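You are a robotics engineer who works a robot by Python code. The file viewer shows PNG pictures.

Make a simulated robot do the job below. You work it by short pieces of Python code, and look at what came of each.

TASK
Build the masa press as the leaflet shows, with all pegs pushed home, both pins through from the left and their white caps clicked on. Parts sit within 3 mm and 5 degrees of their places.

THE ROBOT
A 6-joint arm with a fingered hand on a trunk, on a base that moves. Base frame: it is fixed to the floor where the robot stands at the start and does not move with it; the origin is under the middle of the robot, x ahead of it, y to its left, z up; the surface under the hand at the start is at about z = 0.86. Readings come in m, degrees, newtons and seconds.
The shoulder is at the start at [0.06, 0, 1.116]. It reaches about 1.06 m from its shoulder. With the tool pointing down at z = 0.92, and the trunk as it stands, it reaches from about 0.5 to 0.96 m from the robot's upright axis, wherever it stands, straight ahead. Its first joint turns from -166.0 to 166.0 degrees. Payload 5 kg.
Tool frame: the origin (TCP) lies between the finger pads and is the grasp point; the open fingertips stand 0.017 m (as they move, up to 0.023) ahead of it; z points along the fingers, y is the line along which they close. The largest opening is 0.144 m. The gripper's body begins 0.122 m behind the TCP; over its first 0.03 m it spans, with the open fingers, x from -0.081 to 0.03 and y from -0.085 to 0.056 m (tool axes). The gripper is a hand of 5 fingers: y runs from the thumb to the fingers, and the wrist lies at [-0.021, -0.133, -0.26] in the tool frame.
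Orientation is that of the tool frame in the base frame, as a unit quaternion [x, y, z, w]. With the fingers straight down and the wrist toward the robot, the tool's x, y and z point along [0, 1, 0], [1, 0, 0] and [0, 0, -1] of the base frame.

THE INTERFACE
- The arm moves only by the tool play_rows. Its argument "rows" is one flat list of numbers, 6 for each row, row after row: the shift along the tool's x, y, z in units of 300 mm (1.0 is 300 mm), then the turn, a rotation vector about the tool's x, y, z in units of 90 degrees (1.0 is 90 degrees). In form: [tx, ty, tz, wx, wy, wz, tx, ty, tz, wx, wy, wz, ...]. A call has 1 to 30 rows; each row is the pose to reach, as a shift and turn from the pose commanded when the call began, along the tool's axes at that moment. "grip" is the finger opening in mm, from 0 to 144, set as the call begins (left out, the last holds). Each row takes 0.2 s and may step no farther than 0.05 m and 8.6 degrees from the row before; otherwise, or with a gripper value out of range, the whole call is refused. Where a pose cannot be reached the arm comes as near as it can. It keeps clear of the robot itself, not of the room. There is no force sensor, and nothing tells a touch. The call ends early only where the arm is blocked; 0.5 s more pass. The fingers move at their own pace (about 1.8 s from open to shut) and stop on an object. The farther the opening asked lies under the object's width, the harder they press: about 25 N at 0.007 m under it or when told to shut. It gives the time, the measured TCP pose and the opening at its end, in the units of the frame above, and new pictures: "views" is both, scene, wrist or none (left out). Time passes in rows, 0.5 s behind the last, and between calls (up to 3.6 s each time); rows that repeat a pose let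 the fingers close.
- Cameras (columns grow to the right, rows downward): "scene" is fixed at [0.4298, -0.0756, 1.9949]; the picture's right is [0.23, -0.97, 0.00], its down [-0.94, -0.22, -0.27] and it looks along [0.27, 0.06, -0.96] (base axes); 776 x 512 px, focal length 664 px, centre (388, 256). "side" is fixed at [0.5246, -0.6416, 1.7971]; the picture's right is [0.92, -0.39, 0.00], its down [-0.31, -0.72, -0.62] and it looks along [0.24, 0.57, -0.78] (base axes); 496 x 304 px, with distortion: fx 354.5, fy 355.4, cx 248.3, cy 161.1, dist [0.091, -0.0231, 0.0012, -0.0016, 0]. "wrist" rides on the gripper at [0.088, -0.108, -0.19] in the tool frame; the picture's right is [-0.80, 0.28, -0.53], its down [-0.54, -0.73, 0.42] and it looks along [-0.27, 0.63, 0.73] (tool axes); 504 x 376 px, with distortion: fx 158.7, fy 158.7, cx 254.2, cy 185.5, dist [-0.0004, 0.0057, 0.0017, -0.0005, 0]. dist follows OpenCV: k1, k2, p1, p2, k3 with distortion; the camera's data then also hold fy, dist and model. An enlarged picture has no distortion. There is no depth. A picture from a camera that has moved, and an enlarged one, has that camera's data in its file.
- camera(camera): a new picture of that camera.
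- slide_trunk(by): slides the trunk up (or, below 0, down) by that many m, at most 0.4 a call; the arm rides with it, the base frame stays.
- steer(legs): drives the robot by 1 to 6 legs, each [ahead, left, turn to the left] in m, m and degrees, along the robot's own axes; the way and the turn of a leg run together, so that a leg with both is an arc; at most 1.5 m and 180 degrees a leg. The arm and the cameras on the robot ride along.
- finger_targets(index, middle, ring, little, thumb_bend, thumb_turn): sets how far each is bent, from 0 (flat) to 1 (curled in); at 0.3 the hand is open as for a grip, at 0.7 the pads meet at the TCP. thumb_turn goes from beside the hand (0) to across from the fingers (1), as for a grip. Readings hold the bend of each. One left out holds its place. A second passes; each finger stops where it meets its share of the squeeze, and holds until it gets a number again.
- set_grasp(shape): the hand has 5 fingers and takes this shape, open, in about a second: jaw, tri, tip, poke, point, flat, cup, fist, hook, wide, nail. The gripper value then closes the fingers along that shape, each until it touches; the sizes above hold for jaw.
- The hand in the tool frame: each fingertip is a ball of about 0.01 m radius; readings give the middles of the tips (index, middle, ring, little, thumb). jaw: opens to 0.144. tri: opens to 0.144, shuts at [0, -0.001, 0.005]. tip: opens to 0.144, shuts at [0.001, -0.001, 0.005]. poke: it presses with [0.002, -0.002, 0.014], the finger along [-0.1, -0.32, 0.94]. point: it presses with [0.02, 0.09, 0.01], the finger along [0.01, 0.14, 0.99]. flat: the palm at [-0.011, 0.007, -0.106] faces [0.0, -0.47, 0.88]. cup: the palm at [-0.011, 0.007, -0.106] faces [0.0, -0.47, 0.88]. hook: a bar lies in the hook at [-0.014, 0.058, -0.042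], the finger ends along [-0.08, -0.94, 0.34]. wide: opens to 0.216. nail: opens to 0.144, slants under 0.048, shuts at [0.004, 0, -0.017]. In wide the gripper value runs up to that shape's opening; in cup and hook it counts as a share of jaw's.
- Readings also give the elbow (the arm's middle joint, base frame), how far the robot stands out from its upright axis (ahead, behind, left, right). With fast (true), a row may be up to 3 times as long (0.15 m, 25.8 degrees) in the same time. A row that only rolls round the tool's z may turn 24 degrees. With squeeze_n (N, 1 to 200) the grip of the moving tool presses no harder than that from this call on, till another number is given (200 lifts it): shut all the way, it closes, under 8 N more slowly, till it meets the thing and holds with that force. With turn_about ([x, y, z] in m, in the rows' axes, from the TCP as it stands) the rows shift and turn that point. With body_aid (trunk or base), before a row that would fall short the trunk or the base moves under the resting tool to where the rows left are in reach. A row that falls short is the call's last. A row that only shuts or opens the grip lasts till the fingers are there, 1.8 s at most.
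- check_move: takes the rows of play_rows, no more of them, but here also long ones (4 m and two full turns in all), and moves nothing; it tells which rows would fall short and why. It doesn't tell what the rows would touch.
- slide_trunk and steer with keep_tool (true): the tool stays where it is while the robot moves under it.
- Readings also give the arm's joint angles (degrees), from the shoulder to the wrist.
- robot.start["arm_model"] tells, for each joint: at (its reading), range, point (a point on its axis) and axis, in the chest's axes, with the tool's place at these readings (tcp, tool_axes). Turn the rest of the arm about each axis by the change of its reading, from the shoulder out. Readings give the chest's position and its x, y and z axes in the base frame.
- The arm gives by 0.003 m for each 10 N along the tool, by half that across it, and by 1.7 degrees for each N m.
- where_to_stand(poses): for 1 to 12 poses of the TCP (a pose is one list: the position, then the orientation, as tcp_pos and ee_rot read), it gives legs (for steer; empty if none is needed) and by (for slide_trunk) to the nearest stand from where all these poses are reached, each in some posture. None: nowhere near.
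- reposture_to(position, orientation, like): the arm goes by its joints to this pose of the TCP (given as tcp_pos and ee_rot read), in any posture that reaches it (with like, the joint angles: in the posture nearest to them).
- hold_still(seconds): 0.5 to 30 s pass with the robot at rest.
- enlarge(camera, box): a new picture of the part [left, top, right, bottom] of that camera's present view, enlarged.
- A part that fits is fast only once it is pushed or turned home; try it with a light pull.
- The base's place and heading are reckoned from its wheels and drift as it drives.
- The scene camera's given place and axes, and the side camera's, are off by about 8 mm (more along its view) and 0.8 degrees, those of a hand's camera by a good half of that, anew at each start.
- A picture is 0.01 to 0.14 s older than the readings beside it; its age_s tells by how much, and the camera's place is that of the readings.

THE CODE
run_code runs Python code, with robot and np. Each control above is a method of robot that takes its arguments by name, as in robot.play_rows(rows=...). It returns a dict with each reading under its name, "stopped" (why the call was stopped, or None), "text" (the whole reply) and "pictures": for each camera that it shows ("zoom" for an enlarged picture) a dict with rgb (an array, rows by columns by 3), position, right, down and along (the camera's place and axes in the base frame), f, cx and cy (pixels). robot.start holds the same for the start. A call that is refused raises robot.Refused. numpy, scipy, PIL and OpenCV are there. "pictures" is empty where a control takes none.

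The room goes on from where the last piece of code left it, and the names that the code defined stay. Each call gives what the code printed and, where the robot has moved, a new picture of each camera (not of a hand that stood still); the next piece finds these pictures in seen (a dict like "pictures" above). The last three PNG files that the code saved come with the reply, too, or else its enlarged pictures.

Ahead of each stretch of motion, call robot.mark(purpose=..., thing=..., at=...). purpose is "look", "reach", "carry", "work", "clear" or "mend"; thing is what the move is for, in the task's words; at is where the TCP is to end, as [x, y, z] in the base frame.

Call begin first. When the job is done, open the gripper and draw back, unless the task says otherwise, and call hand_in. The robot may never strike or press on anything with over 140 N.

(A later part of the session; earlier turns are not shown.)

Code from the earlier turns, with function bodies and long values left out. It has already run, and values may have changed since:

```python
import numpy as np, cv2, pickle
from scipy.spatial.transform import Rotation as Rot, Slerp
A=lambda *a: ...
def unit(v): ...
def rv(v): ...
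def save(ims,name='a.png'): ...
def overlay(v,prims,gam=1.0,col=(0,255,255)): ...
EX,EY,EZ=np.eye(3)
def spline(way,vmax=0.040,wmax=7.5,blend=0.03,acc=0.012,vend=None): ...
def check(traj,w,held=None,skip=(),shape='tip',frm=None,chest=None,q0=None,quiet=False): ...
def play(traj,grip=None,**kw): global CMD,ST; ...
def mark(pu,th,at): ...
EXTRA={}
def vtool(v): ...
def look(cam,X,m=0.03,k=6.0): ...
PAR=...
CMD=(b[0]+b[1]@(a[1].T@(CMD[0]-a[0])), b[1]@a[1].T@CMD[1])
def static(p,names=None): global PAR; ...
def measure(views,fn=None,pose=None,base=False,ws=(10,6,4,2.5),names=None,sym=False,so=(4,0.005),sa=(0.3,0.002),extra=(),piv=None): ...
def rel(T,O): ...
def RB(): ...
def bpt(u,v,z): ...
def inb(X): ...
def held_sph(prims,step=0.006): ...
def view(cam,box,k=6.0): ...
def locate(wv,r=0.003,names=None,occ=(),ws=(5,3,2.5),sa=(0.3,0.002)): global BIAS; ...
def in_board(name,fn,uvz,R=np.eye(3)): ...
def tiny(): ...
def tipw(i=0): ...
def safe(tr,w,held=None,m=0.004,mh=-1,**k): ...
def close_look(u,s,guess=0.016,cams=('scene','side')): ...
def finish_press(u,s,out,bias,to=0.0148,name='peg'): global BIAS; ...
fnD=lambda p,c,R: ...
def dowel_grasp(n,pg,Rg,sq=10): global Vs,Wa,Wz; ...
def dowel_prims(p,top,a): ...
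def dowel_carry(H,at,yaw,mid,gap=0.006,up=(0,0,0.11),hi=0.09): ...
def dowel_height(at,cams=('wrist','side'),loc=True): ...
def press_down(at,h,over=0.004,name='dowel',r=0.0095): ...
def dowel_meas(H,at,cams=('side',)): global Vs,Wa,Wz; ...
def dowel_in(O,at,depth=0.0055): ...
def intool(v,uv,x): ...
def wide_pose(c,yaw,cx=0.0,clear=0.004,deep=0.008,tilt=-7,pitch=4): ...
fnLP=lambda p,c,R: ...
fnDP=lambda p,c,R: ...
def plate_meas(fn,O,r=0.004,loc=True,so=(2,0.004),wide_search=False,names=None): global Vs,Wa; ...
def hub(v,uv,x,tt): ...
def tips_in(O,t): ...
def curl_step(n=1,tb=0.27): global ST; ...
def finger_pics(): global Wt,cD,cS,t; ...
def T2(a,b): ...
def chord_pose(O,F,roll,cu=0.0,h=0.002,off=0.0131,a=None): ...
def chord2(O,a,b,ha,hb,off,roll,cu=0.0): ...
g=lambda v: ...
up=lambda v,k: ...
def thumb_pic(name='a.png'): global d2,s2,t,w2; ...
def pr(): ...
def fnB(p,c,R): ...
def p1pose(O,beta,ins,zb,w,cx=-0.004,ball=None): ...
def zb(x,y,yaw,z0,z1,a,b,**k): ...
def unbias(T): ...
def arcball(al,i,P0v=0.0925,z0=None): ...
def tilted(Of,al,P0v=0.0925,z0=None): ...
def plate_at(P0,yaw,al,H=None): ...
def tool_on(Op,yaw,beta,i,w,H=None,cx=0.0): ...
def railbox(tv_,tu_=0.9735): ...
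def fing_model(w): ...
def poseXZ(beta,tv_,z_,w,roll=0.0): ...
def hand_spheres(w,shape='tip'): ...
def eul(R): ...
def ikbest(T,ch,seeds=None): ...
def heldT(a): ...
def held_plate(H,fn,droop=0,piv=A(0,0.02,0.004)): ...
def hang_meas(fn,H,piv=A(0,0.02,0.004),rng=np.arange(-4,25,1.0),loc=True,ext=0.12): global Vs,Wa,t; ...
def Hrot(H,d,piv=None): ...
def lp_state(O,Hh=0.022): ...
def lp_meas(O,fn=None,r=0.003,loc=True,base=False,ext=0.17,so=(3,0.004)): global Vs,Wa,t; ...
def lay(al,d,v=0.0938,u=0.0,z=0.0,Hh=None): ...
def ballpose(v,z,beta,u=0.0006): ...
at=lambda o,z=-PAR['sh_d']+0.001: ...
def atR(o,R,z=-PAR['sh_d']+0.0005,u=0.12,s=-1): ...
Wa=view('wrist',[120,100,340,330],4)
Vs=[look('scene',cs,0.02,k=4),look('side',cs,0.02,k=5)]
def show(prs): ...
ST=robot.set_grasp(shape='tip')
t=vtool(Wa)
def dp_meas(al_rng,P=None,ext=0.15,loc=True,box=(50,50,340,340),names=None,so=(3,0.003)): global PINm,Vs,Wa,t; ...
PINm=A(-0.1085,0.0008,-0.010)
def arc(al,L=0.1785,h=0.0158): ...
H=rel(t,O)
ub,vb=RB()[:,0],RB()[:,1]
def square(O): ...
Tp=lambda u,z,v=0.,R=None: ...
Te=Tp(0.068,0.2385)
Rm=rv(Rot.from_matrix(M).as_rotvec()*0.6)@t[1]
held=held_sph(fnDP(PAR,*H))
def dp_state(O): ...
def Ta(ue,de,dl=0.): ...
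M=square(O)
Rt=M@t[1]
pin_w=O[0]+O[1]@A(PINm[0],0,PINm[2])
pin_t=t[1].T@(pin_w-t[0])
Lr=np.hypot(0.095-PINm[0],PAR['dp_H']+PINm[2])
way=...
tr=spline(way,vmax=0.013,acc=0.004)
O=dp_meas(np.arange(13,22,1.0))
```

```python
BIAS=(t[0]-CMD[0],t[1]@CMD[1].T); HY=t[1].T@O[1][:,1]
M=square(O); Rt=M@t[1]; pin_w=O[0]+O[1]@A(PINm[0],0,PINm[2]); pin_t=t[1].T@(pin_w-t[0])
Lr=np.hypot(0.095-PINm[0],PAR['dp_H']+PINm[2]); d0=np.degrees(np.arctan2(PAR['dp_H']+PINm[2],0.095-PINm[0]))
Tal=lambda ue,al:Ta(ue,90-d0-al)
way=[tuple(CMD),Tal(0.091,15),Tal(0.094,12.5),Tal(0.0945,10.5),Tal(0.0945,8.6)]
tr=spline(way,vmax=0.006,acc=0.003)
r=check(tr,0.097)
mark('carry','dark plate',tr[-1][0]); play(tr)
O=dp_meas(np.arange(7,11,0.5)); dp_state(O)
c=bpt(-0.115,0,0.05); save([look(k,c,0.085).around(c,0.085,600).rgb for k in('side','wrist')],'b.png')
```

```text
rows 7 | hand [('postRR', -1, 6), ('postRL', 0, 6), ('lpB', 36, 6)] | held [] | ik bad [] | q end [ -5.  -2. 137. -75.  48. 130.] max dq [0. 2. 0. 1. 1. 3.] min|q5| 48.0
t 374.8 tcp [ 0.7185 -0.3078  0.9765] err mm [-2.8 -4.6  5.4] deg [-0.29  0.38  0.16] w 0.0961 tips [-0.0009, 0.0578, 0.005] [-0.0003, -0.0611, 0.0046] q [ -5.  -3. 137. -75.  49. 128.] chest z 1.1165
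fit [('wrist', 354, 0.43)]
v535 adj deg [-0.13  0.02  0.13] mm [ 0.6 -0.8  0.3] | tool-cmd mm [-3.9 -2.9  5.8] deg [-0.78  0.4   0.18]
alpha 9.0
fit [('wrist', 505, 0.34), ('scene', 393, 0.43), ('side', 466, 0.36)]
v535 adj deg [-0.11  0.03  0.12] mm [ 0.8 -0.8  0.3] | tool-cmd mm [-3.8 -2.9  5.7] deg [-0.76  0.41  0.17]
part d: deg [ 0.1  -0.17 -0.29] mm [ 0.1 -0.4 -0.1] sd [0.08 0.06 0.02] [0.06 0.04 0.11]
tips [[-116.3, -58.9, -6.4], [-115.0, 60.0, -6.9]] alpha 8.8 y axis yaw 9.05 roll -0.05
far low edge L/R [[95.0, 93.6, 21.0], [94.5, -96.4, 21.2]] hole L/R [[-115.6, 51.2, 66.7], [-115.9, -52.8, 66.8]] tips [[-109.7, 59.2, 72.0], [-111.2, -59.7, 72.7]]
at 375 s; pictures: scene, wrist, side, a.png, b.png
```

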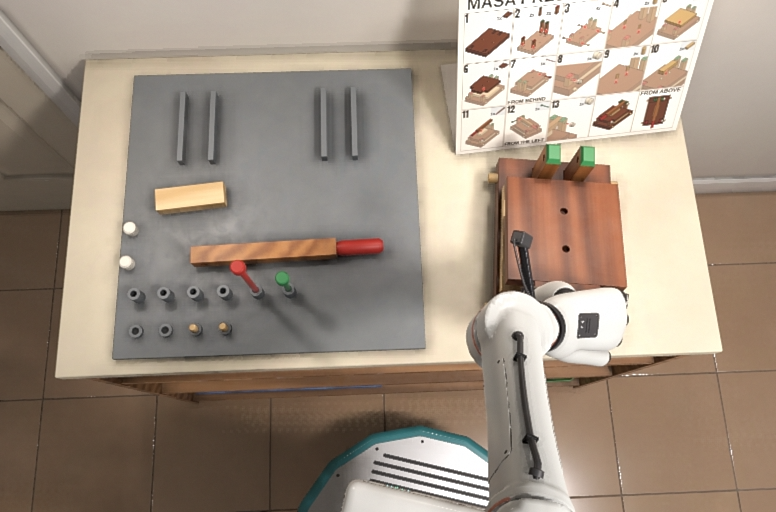

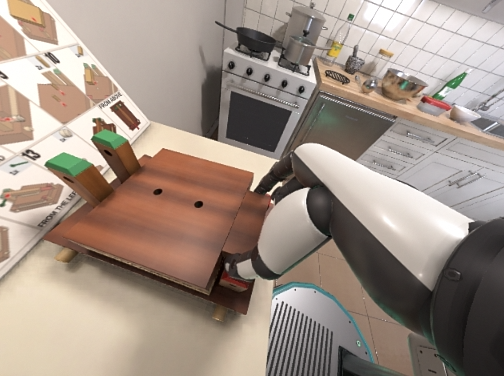

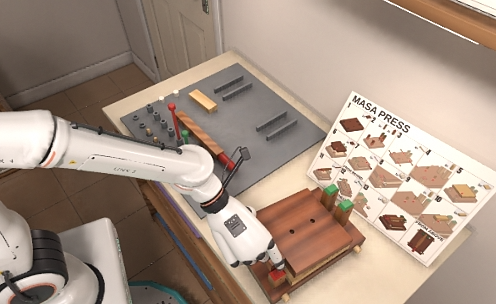

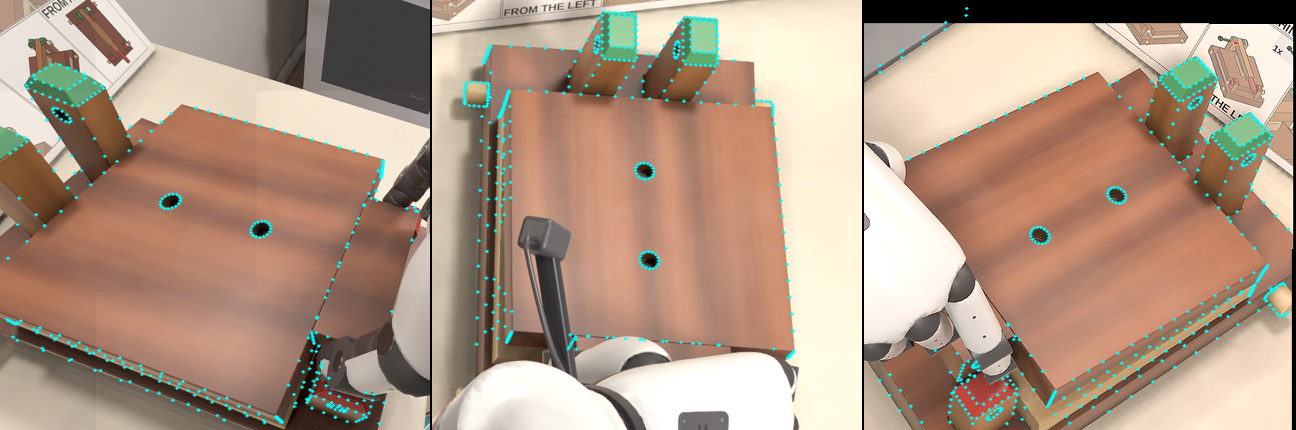

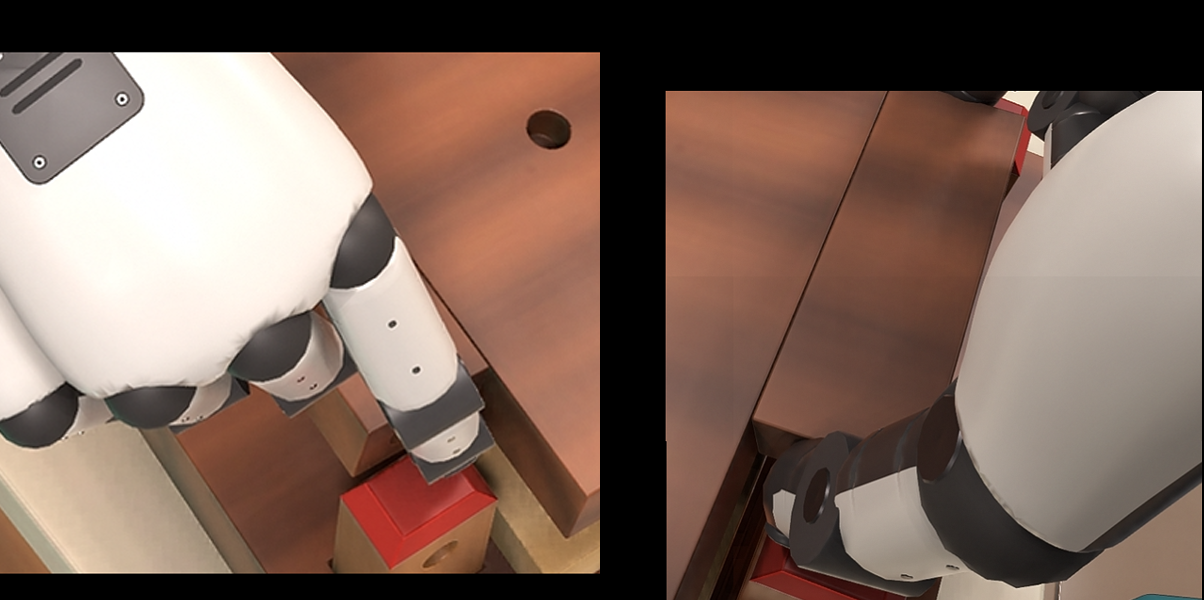

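```python
Te=(CMD[0]-EZ*0.0036-ub*0.0003+vb*0.0010,CMD[1]); mark('carry','dark plate',Te[0]); play(spline([tuple(CMD),Te],vmax=0.002,acc=0.002))
O=dp_meas(np.arange(7,9.1,0.5)); dp_state(O)
```

```text
t 375.5 tcp [ 0.7179 -0.3056  0.9747] err mm [-2.9 -3.3  7.2] deg [0.08 0.29 0.11] w 0.096 tips [0.0, 0.0579, 0.0052] [-0.0003, -0.0611, 0.0046] q [ -5.  -3. 137. -74.  48. 128.] chest z 1.1166
fit [('wrist', 359, 0.46)]
v540 adj deg [0.34 0.16 0.08] mm [ 0.1 -0.9  2.9] | tool-cmd mm [-3.8 -3.8  8.7] deg [-0.44  0.56  0.26]
alpha 9.0
fit [('wrist', 508, 0.38), ('scene', 394, 0.45), ('side', 465, 0.35)]
v540 adj deg [0.32 0.1  0.08] mm [ 0.1 -0.8  2.7] | tool-cmd mm [-3.8 -3.7  8.5] deg [-0.45  0.5   0.26]
part d: deg [-0.16 -0.59 -0.43] mm [ 0.4 -0.8 -0.5] sd [0.08 0.06 0.02] [0.06 0.04 0.11]
tips [[-115.8, -58.9, -6.7], [-115.7, 60.1, -6.8]] alpha 8.4 y axis yaw 9.00 roll -0.02
far low edge L/R [[95.6, 93.6, 21.8], [94.9, -96.4, 21.8]] hole L/R [[-115.3, 51.4, 66.0], [-115.7, -52.6, 66.1]] tips [[-110.2, 59.5, 71.5], [-110.6, -59.5, 71.7]]
at 376 s; pictures: scene, wrist, side, a.png
```

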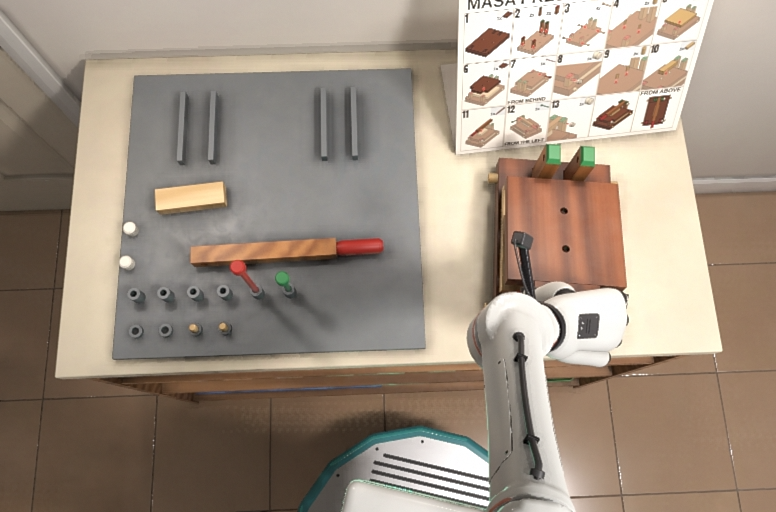

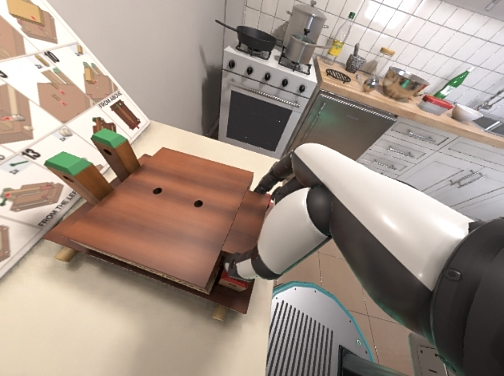

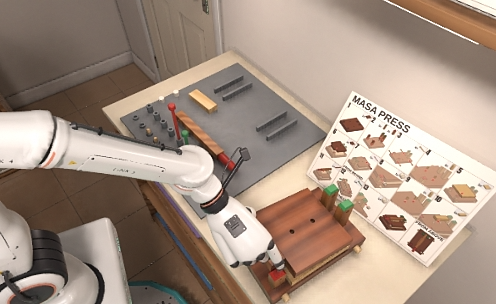

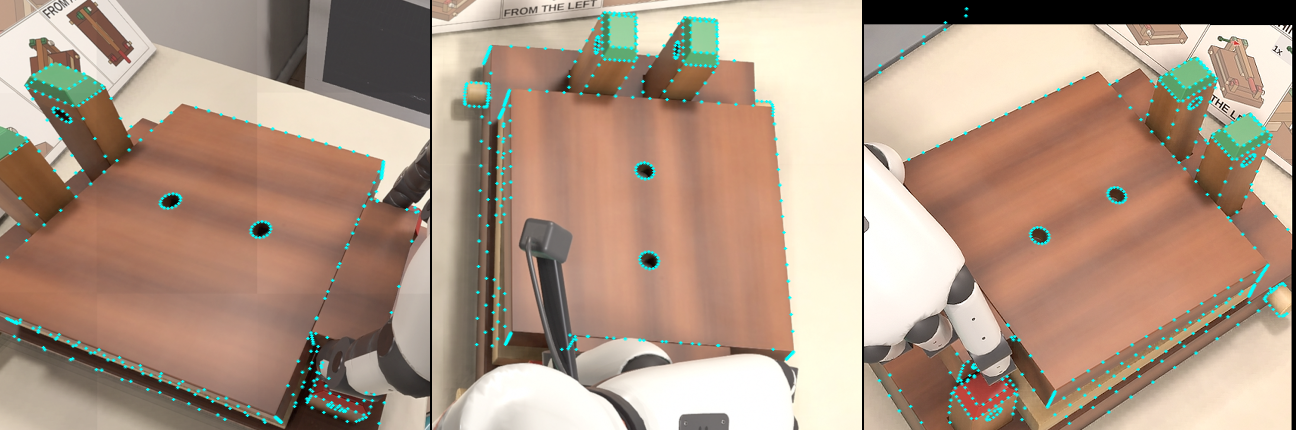

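```python
mark('clear','dark plate',CMD[0]+EZ*0.006)
play([(CMD[0]+EZ*0.002,CMD[1]),(CMD[0]+EZ*0.003,CMD[1]),(CMD[0]+EZ*0.005,CMD[1]),(CMD[0]+EZ*0.008,CMD[1])],grip=110,squeeze_n=200)
O=(bpt(0,-0.001,0.048),RB()); O=lp_meas(O,fnDP,r=0.003); dp_state(O); print(np.round(inb(O[0])*1000,1),eul(RB().T@O[1]))
```

```text
t 377.4 tcp [ 0.7174 -0.3062  0.9803] err mm [-3.4 -3.9  4.8] deg [-0.51  0.36  0.12] w 0.1086 tips [-0.0001, 0.0653, 0.0059] [-0.0003, -0.0671, 0.0039] q [ -5.  -3. 137. -74.  49. 127.] chest z 1.1165
fit [('wrist', 361, 0.58)]
v543 adj deg [-0.35  0.1  -0.17] mm [-0.   1.2 -3.2] | tool-cmd mm [-3.8 -2.6  5.5] deg [-0.78  0.66  0.09]
coarse [ 1.5  0.5 -0.5]
fit [('wrist', 501, 0.41), ('scene', 361, 0.6), ('side', 532, 0.41)]
v543 adj deg [-0.33  0.04 -0.15] mm [ 0.1  1.1 -3.5] | tool-cmd mm [-3.7 -2.6  5.2] deg [-0.77  0.6   0.11]
part d: deg [-0.15  0.14 -0.45] mm [-0.1  0.2  0.6] sd [0.08 0.08 0.02] [0.06 0.03 0.1 ]
fit [('wrist', 500, 0.41), ('scene', 361, 0.6), ('side', 532, 0.4)]
v543 adj deg [-0.35  0.02 -0.14] mm [ 0.   1.1 -3.5] | tool-cmd mm [-3.7 -2.6  5.2] deg [-0.79  0.58  0.12]
part d: deg [-0.01 -0.02  0.  ] mm [-0.  0.  0.] sd [0.08 0.08 0.02] [0.06 0.03 0.1 ]
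tips in part [[-111.5, -66.3, 27.6], [-147.9, 5.5, 90.7], [-173.3, 9.8, 94.5], [-192.4, 11.9, 97.0], [-112.1, 66.1, 28.3]]
far low edge L/R [[97.1, 93.7, 21.8], [95.6, -96.3, 22.3]] hole L/R [[-118.2, 52.4, 35.3], [-119.0, -51.6, 35.5]] tips [[-110.1, 66.5, 76.5], [-110.5, -65.9, 76.1]]
[ 1.4 -0.5 48.1] [-0.45  0.14 -0.14]
at 377 s; pictures: scene, wrist, side, a.png
```

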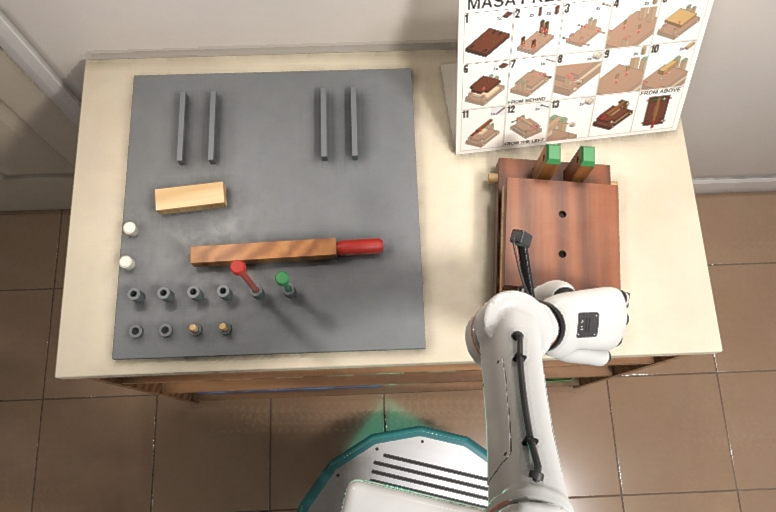

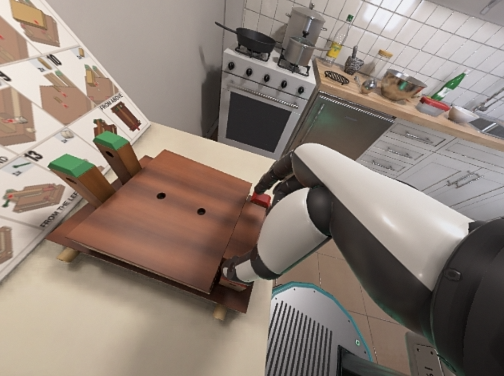

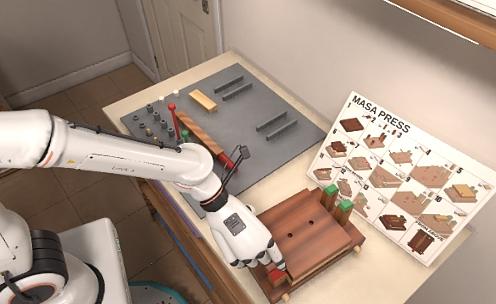

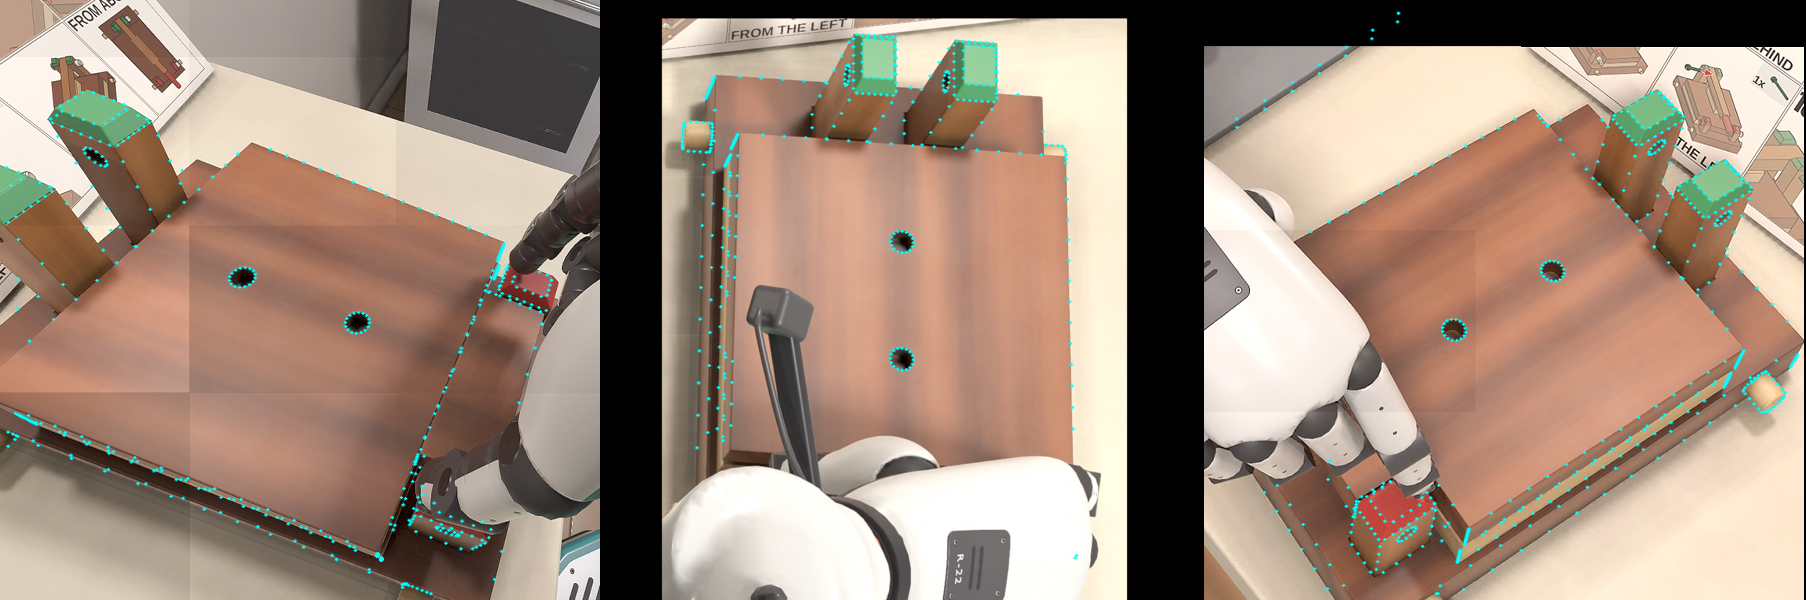

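```python
Odp=O; BIAS=(t[0]-CMD[0],t[1]@CMD[1].T)
in_board('dpB',fnDP,inb(O[0]),RB().T@O[1])
c=bpt(-0.12,0,0.03); Vp=[look('side',bpt(-0.12,-0.065,0.03),0.045,k=6),look('wrist',[bpt(-0.12,0.065,0.03),bpt(-0.12,-0.065,0.05)],0.04,k=6)]
Vp[1].adj=Wa.adj.copy()
for n in('postRR','postRL'):
    fn,uvz,R=EXTRA[n].__defaults__
    Op=measure([Wa]+Vs+Vp[:1],fn,(bpt(*uvz),RB()@R),ws=(3,2.5),names=[k for k in ['base']+list(EXTRA) if k!=n],so=(0.7,0.0007))
    print(n,np.round(inb(Op[0]+Op[1][:,2]*0.065)*1000,1),eul(RB().T@Op[1]))
save([overlay(Vp[0].around(bpt(-0.12,-0.065,0.03),0.045,500),static(PAR),0.8),overlay(Wa.around(bpt(-0.12,0.065,0.04),0.04,500),static(PAR),0.8),overlay(Wa.around(bpt(-0.12,-0.065,0.05),0.04,500),static(PAR),0.8)],'a.png')
```

```text
fit [('wrist', 500, 0.39), ('scene', 361, 0.6), ('side', 521, 0.38), ('side', 186, 0.45)]
v543 adj deg [-0.34  0.05 -0.14] mm [ 0.1  1.1 -3.4] | tool-cmd mm [-3.7 -2.6  5.3] deg [-0.78  0.61  0.12]
part d: deg [-0.13  0.37 -0.29] mm [-0.3 -0.2  0.1] sd [0.27 0.23 0.27] [0.32 0.38 0.21]
postRR [-119.9  -65.1   35.1] [-0.29  0.39 -0.07]
fit [('wrist', 502, 0.39), ('scene', 361, 0.6), ('side', 521, 0.4), ('side', 186, 0.51)]
v543 adj deg [-0.33  0.04 -0.14] mm [ 0.1  1.1 -3.5] | tool-cmd mm [-3.7 -2.7  5.2] deg [-0.77  0.6   0.12]
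part d: deg [ 0.27  0.   -0.2 ] mm [0.1 0.3 0.1] sd [0.33 0.36 0.42] [0.43 0.41 0.66]
postRL [-119.9   65.    35.1] [-0.2  -0.04  0.27]
at 377 s; pictures: a.png
```

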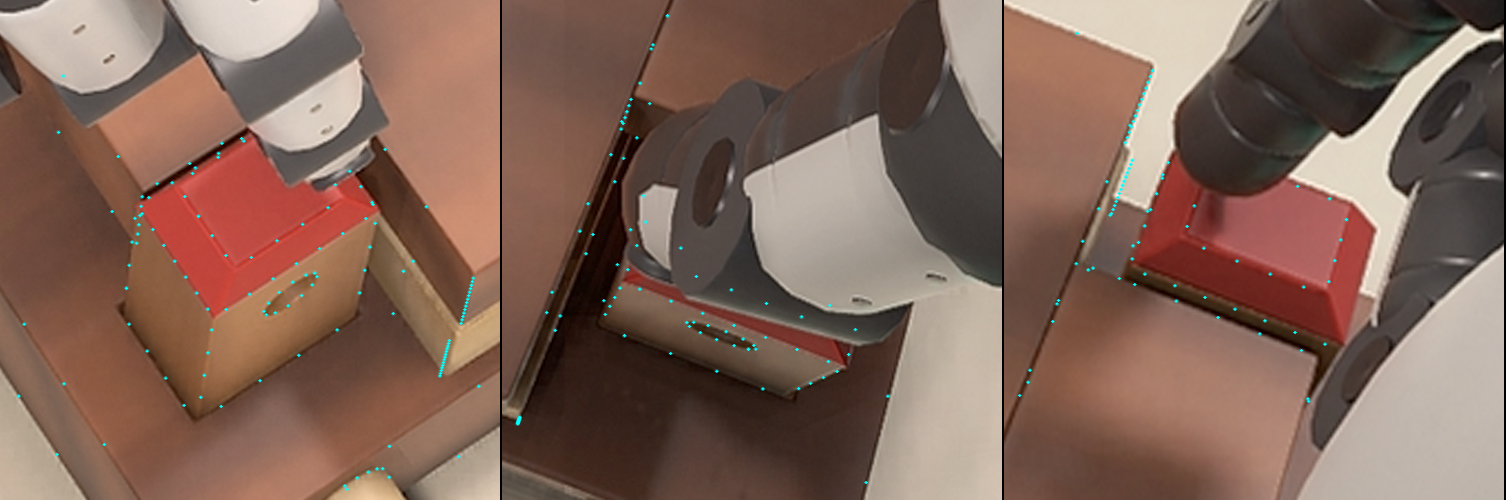

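```python
hc=Odp[0]+Odp[1]@A(-0.035,0,0); off=tipw(0)-CMD[0]
Tn=(hc+EZ*0.0145-off,CMD[1])
tr=spline([tuple(CMD),(CMD[0]+EZ*0.005+ub*0.012+vb*0.006,CMD[1]),(Tn[0]+EZ*0.012-ub*0.012-vb*0.01,CMD[1]),Tn],vmax=0.025,acc=0.008)
r=safe(tr,0.11,m=0.002)
mark('reach','dark plate',Tn[0]); play(tr)
O=lp_meas(Odp,fnDP,r=0.002) if 0 else None
Wa=view('wrist',[70,60,340,330],4); locate([Wa],r=0.003); t=vtool(Wa); BIAS=(t[0]-CMD[0],t[1]@CMD[1].T)
print('index - hole',np.round(RB().T@(tipw(0)-hc)*1000,1))
save([look(k,hc,0.04).around(hc+EZ*0.008,0.035,450).rgb for k in('side','wrist','scene')],'a.png')
```

```text
rows 7 | hand [('dpB', 0, 6), ('postRR', 5, 0), ('postRL', 6, 0), ('lpB', 26, 6)] | held [] | ik bad [] | q end [-15.  10. 124. -73.  56. 131.] max dq [2. 3. 3. 0. 2. 1.] min|q5| 49.0
Traceback (most recent call last):
  File "code198", line 4, in <module>
    r=safe(tr,0.11,m=0.002)
  File "code61", line 5, in safe
    assert all(d>m or (i==0 and d>-0.004) for d,i in r[2].values()),'hand'
           ~~~^^^^^^^^^^^^^^^^^^^^^^^^^^^^^^^^^^^^^^^^^^^^^^^^^^^^^
AssertionError: hand
at 377 s; pictures: none, as the robot has not moved
```

```python
def bi(tr): return [(p+BIAS[0],BIAS[1]@R) for p,R in tr]
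r=safe(bi(tr),0.11,m=0.002)
mark('reach','dark plate',Tn[0]); play(tr)
Wa=view('wrist',[70,60,340,330],4); locate([Wa],r=0.003); t=vtool(Wa); BIAS=(t[0]-CMD[0],t[1]@CMD[1].T)
print('index - hole',np.round(RB().T@(tipw(0)-hc)*1000,1))
save([look(k,hc,0.04).around(hc+EZ*0.008,0.035,450).rgb for k in('side','wrist','scene')],'a.png')
```

```text
rows 7 | hand [('dpB', 6, 6), ('postRR', 6, 0), ('postRL', 7, 0), ('lpB', 32, 6)] | held [] | ik bad [] | q end [-15.  10. 124. -73.  57. 129.] max dq [2. 3. 3. 0. 2. 1.] min|q5| 49.0
t 379.3 tcp [ 0.7851 -0.2269  0.963 ] err mm [-1.2 -1.7  0.9] deg [-0.5  0.5  0. ] w 0.1086 tips [-0.0001, 0.0653, 0.0059] [-0.0003, -0.0671, 0.0039] q [-15.  10. 124. -73.  56. 130.] chest z 1.1165
fit [('wrist', 343, 0.44)]
v548 adj deg [-0.34 -0.01  0.19] mm [-1.1 -0.8  1.6] | tool-cmd mm [-2.4 -2.5  2.5] deg [-0.84  0.48  0.19]
index - hole [ 1.5 -0.1 11.9]
at 379 s; pictures: scene, wrist, side, a.png
```

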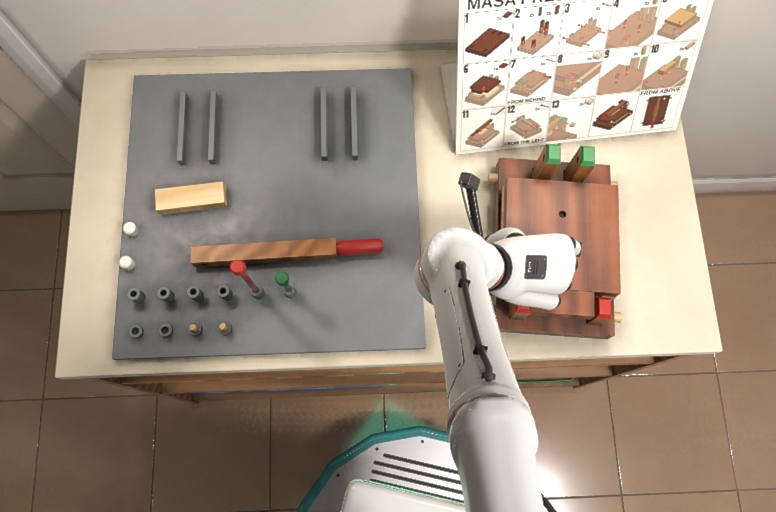

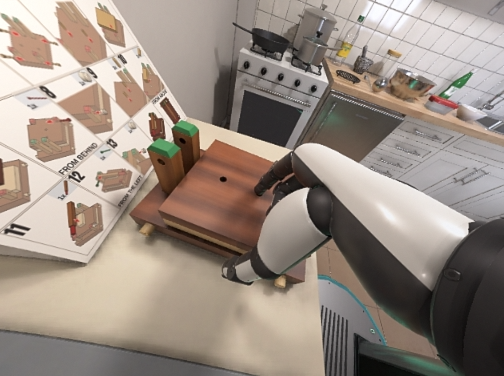

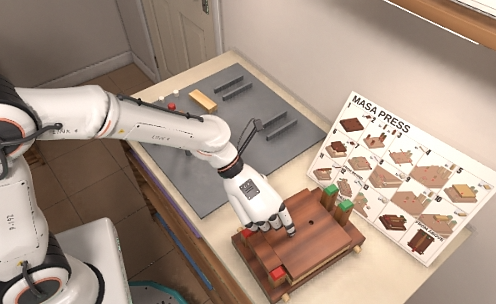

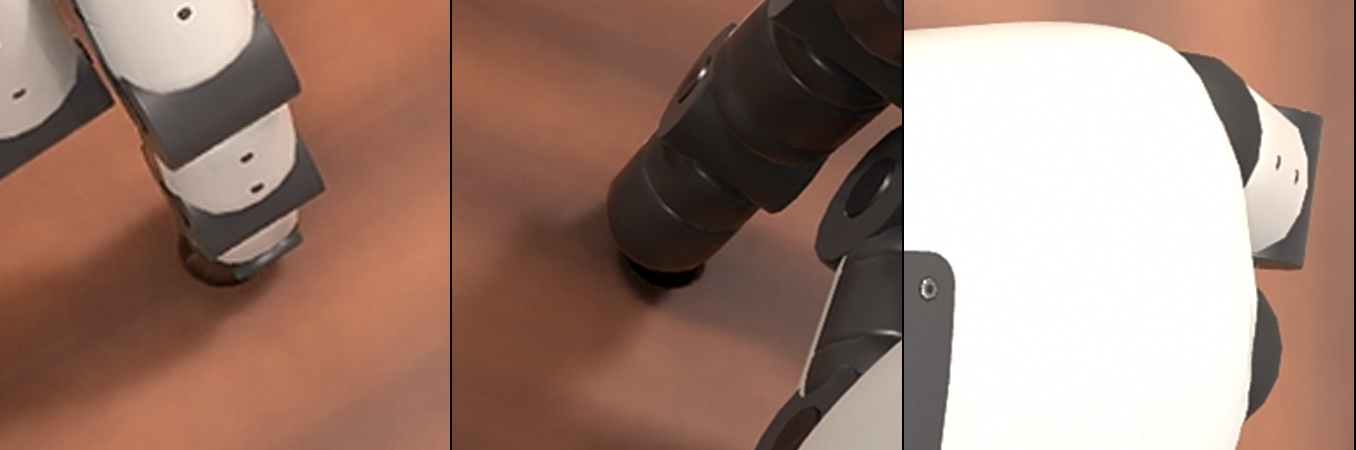

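```python
p=CMD[0].copy(); R_=CMD[1]
tr=[(p-EZ*0.003-ub*0.001,R_),(p-EZ*0.0058-ub*0.0015,R_),(p-EZ*0.0068-ub*0.002,R_),(p-EZ*0.007-ub*0.0033,R_),(p-EZ*0.007-ub*0.0045,R_)]
mark('work','dark plate',tr[-1][0]); play(tr)
del EXTRA['dpB']
O=lp_meas(Odp,fnDP,r=0.002); dp_state(O); print(np.round(inb(O[0])*1000,1),eul(RB().T@O[1]))
```

```text
t 380.8 tcp [ 0.7802 -0.2283  0.9597] err mm [-1.7 -2.4  4.6] deg [-1.08  0.09  0.13] w 0.1086 tips [0.0008, 0.0645, 0.0051] [-0.0003, -0.0671, 0.0039] q [-15.  10. 125. -75.  56. 132.] chest z 1.1165
fit [('wrist', 255, 0.48)]
v552 adj deg [-0.37 -0.25  0.21] mm [0.4 0.5 2.6] | tool-cmd mm [-1.9 -2.   5.1] deg [-1.21  0.24  0.4 ]
fit [('wrist', 327, 0.44), ('scene', 501, 0.5), ('side', 613, 0.42)]
v552 adj deg [-0.41 -0.29  0.17] mm [0.6 0.7 2.5] | tool-cmd mm [-1.8 -1.7  5.1] deg [-1.25  0.19  0.36]
part d: deg [ 0.25  0.07 -0.03] mm [ 0.2  0.3 -0.4] sd [0.09 0.07 0.03] [0.05 0.04 0.12]
fit [('wrist', 327, 0.44), ('scene', 501, 0.5), ('side', 613, 0.42)]
v552 adj deg [-0.41 -0.29  0.17] mm [0.6 0.7 2.5] | tool-cmd mm [-1.8 -1.7  5.1] deg [-1.25  0.19  0.36]
part d: deg [ 0. -0. -0.] mm [-0.  0. -0.] sd [0.09 0.07 0.03] [0.05 0.04 0.12]
tips in part [[-36.8, 1.4, 9.0], [-74.4, 73.1, 69.9], [-99.8, 77.3, 73.5], [-119.0, 79.3, 75.8], [-38.5, 133.0, 6.8]]
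far low edge L/R [[97.3, 93.7, 22.2], [95.8, -96.3, 21.8]] hole L/R [[-118.0, 52.4, 35.5], [-118.8, -51.6, 35.3]] tips [[-35.7, 132.7, 55.3], [-35.1, 1.1, 57.2]]
[ 1.6 -0.6 48.1] [-0.47  0.17  0.12]
at 381 s; pictures: scene, wrist, side, a.png
```

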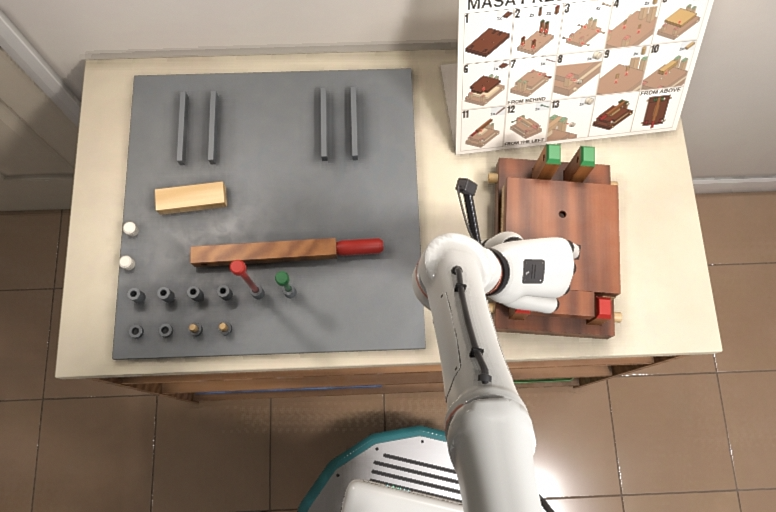

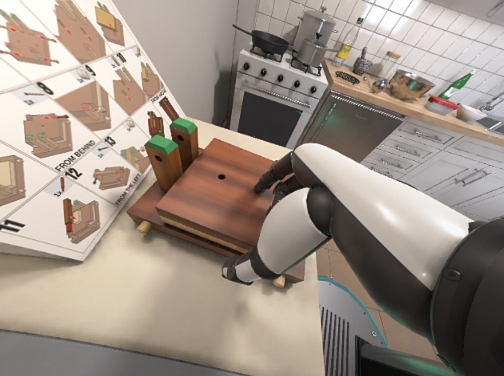

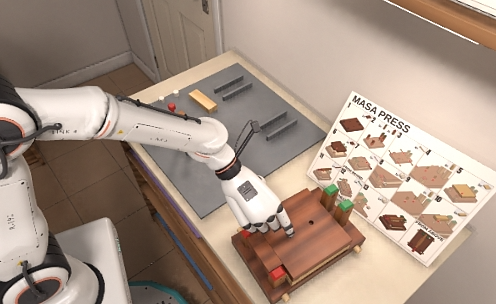

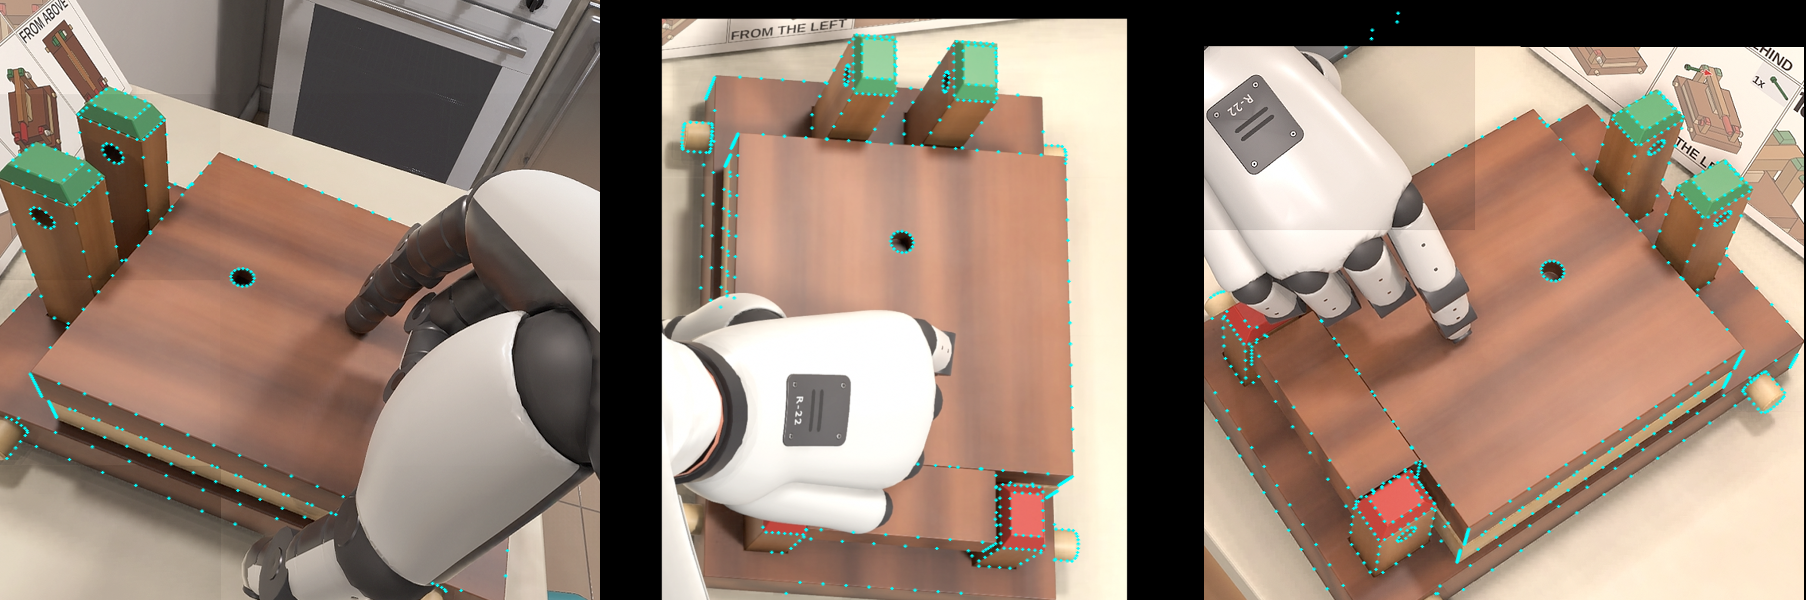

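```python
p=CMD[0].copy(); tr=[(p-ub*0.0015,R_),(p-ub*0.003,R_)]
mark('work','dark plate',tr[-1][0]); play(tr)
O=lp_meas(O,fnDP,r=0.002); dp_state(O); print(np.round(inb(O[0])*1000,1),eul(RB().T@O[1])); tiny()
```

```text
t 381.6 tcp [ 0.7796 -0.227   0.9601] err mm [ 0.7 -0.6  5. ] deg [-0.96  0.1   0.73] w 0.111 tips [0.0012, 0.0651, 0.006] [-0.0003, -0.0671, 0.0039] q [-15.   9. 126. -75.  56. 132.] chest z 1.1164
fit [('wrist', 250, 0.42)]
v555 adj deg [0.05 0.04 0.38] mm [ 1.4  0.2 -0.3] | tool-cmd mm [-0.5 -1.7  4.9] deg [-1.16  0.27  0.78]
fit [('wrist', 329, 0.43), ('scene', 497, 0.52), ('side', 609, 0.41)]
v555 adj deg [ 0.03 -0.03  0.37] mm [ 1.5  0.4 -0.3] | tool-cmd mm [-0.4 -1.5  4.8] deg [-1.19  0.2   0.76]
part d: deg [0.   0.02 0.  ] mm [-0.  -0.  -0.6] sd [0.09 0.07 0.03] [0.05 0.04 0.12]
fit [('wrist', 330, 0.43), ('scene', 497, 0.52), ('side', 610, 0.41)]
v555 adj deg [ 0.03 -0.04  0.37] mm [ 1.5  0.4 -0.3] | tool-cmd mm [-0.5 -1.5  4.8] deg [-1.19  0.19  0.77]
part d: deg [-0.01 -0.01  0.  ] mm [ 0. -0. -0.] sd [0.09 0.07 0.03] [0.05 0.04 0.12]
tips in part [[-37.3, 0.8, 7.9], [-76.1, 72.7, 69.5], [-101.6, 76.8, 73.2], [-120.8, 78.6, 75.4], [-40.7, 133.0, 6.6]]
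far low edge L/R [[97.3, 93.7, 22.2], [95.8, -96.3, 21.8]] hole L/R [[-118.0, 52.4, 35.6], [-118.8, -51.6, 35.4]] tips [[-37.9, 132.7, 55.1], [-35.6, 0.5, 56.1]]
[ 1.6 -0.6 48.1] [-0.47  0.18  0.11]
at 382 s; pictures: scene, wrist, side, a.png
```

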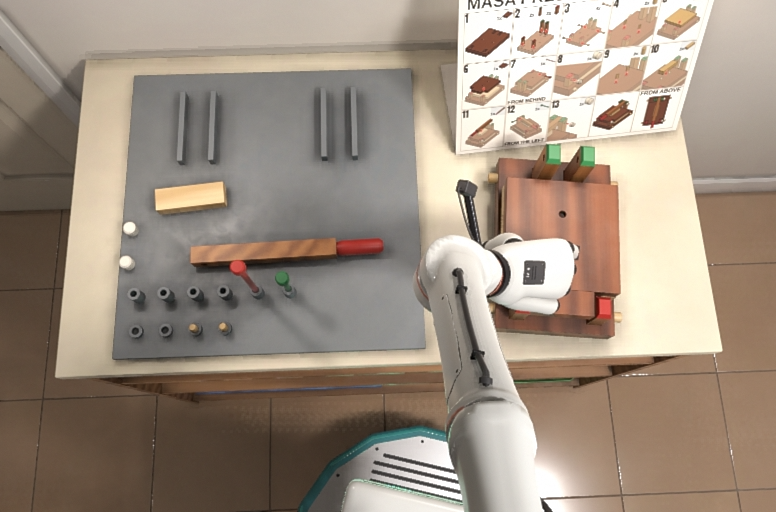

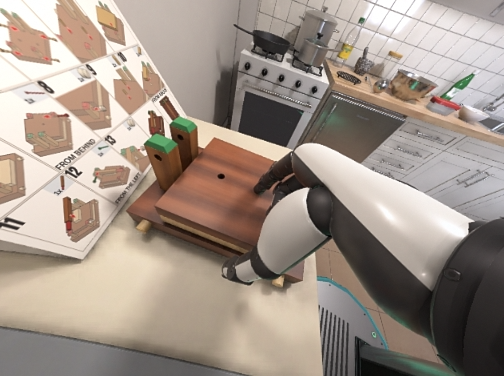

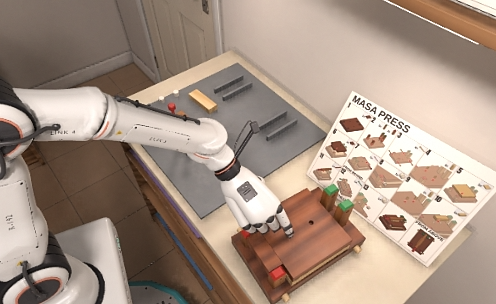

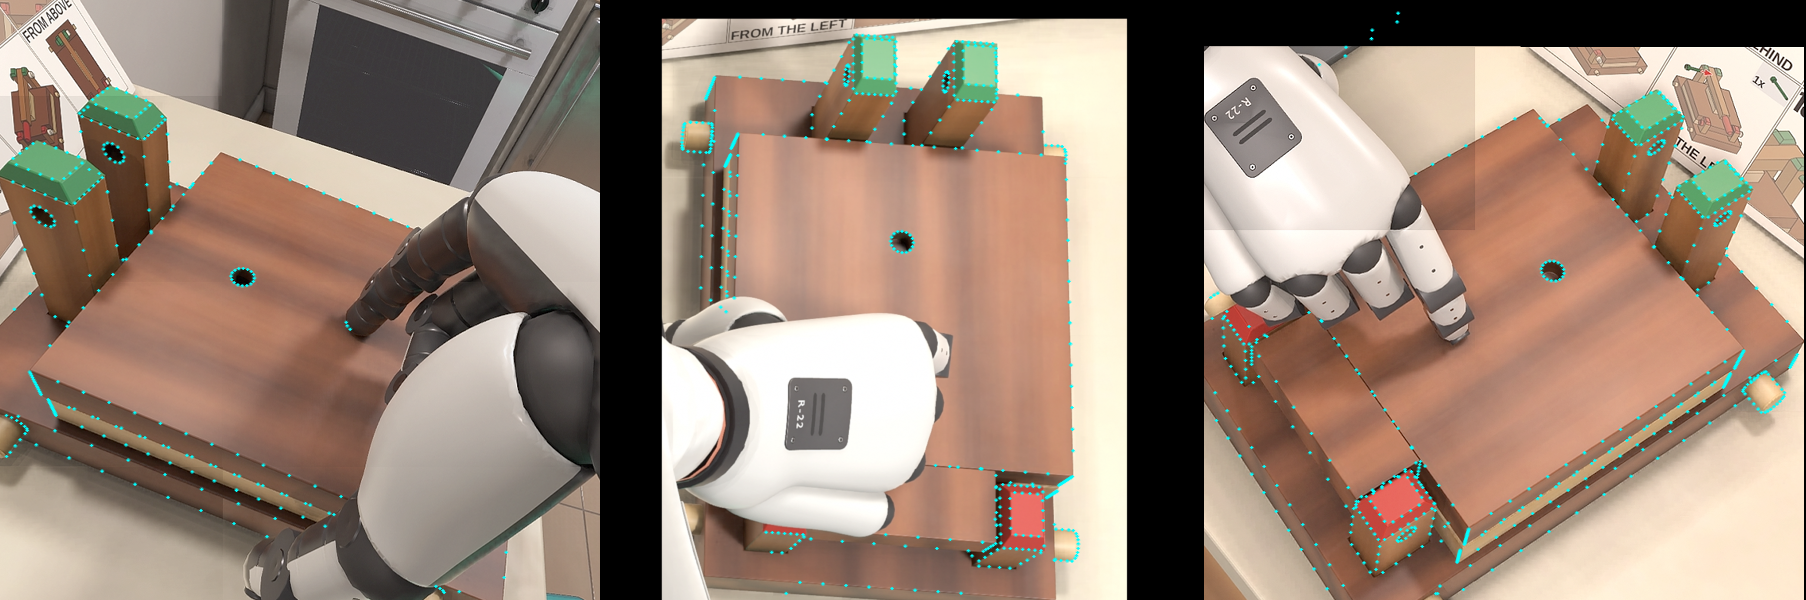

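```python
p=CMD[0].copy(); tr=[(p-ub*0.0015+EZ*0.0003,R_),(p-ub*0.003+EZ*0.0005,R_)]
mark('work','dark plate',tr[-1][0]); play(tr)
O=lp_meas(O,fnDP,r=0.002); dp_state(O); print(np.round(inb(O[0])*1000,1),eul(RB().T@O[1])); 
c=bpt(-0.035,0,0.05); save([Wa.around(c,0.03,300).rgb],'a.png')
```

```text
t 382.5 tcp [ 0.7756 -0.2288  0.9586] err mm [-0.4 -1.9  3. ] deg [-0.73  0.12  0.77] w 0.1088 tips [0.0002, 0.0646, 0.0053] [-0.0003, -0.0671, 0.0039] q [-15.   9. 126. -74.  55. 132.] chest z 1.1164
fit [('wrist', 255, 0.39)]
v558 adj deg [ 0.13 -0.05  0.11] mm [-0.3 -0.3 -0.3] | tool-cmd mm [-0.9 -2.   4.6] deg [-1.03  0.21  0.89]
coarse [-2. -1. -1.]
fit [('wrist', 332, 0.42), ('scene', 497, 0.54), ('side', 612, 0.36)]
v558 adj deg [ 0.1  -0.08  0.03] mm [-0.1 -0.1 -0.5] | tool-cmd mm [-0.6 -1.8  4.4] deg [-1.06  0.19  0.81]
part d: deg [-0.05  0.01 -0.14] mm [-2.3  0.1  1. ] sd [0.09 0.07 0.03] [0.05 0.04 0.12]
fit [('wrist', 332, 0.42), ('scene', 496, 0.54), ('side', 612, 0.36)]
v558 adj deg [ 0.1  -0.08  0.03] mm [-0.1 -0.1 -0.4] | tool-cmd mm [-0.6 -1.8  4.4] deg [-1.06  0.19  0.81]
part d: deg [-0.  0.  0.] mm [-0. -0.  0.] sd [0.09 0.07 0.03] [0.05 0.04 0.12]
tips in part [[-37.3, 1.1, 8.2], [-75.2, 72.3, 69.7], [-100.7, 76.2, 73.3], [-119.8, 78.0, 75.6], [-39.9, 132.8, 7.0]]
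far low edge L/R [[93.2, 93.3, 22.1], [91.2, -96.7, 21.9]] hole L/R [[-122.2, 52.5, 35.6], [-123.3, -51.4, 35.5]] tips [[-41.1, 132.5, 55.3], [-39.9, 0.8, 56.4]]
[-2.7 -0.7 48.1] [-0.61  0.2   0.06]
at 382 s; pictures: scene, wrist, side, a.png
```

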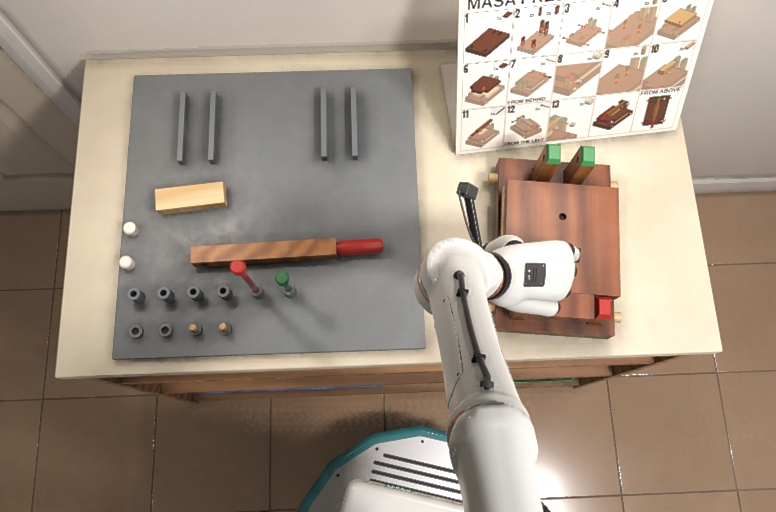

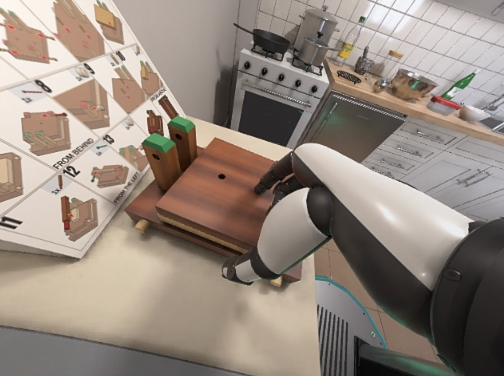

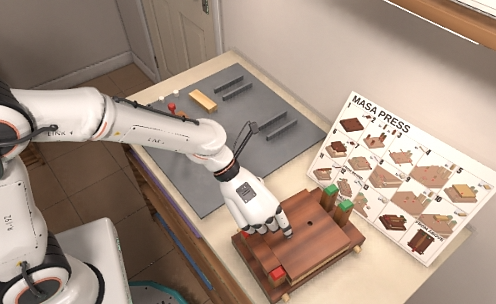

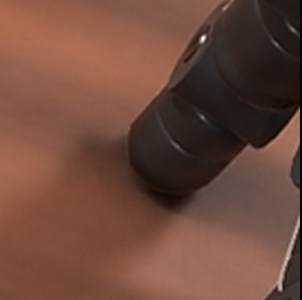

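```python
p=CMD[0].copy(); tr=[(p+ub*d,R_) for d in(0.003,0.006,0.008,0.009)]
mark('mend','dark plate',tr[-1][0]); play(tr)
O=lp_meas(O,fnDP,r=0.002); dp_state(O); print(np.round(inb(O[0])*1000,1),eul(RB().T@O[1])); save([Wa.around(c,0.03,300).rgb],'a.png')
```

```text
t 383.8 tcp [ 0.7807 -0.2276  0.9595] err mm [-4.1 -2.2  3.9] deg [-1.01  0.57 -0.44] w 0.1114 tips [-0.0014, 0.0649, 0.0064] [-0.0003, -0.0671, 0.0039] q [-15.  10. 125. -74.  57. 131.] chest z 1.1165
fit [('wrist', 231, 0.62)]
v561 adj deg [-0.05  0.17 -0.74] mm [-4.1 -1.7 -0.5] | tool-cmd mm [-5.  -3.7  4.1] deg [-1.07  0.39  0.15]
coarse [ 1.3 -0.3  0.7]
fit [('wrist', 331, 0.49), ('scene', 505, 0.53), ('side', 636, 0.39)]
v561 adj deg [-0.17  0.18 -1.14] mm [-4.1 -0.4 -0.2] | tool-cmd mm [-5.  -2.4  4.3] deg [-1.2   0.41 -0.25]
part d: deg [-0.06 -0.02  0.22] mm [ 0.2  0.2 -0.7] sd [0.09 0.07 0.03] [0.05 0.04 0.11]
fit [('wrist', 331, 0.48), ('scene', 505, 0.53), ('side', 636, 0.39)]
v561 adj deg [-0.17  0.18 -1.14] mm [-4.1 -0.4 -0.2] | tool-cmd mm [-5.  -2.4  4.3] deg [-1.2   0.41 -0.25]
part d: deg [ 0.  0. -0.] mm [ 0. -0. -0.] sd [0.09 0.07 0.03] [0.05 0.04 0.11]
tips in part [[-36.6, 1.4, 6.7], [-71.5, 73.7, 69.9], [-96.9, 78.3, 73.6], [-116.0, 80.5, 76.0], [-35.1, 133.4, 7.0]]
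far low edge L/R [[94.4, 93.2, 21.9], [93.1, -96.8, 21.9]] hole L/R [[-120.9, 51.7, 35.4], [-121.6, -52.3, 35.4]] tips [[-35.4, 132.5, 55.1], [-37.7, 0.5, 54.9]]
[-1.2 -1.1 48. ] [-0.39  0.19  0.  ]
at 384 s; pictures: scene, wrist, side, a.png
```

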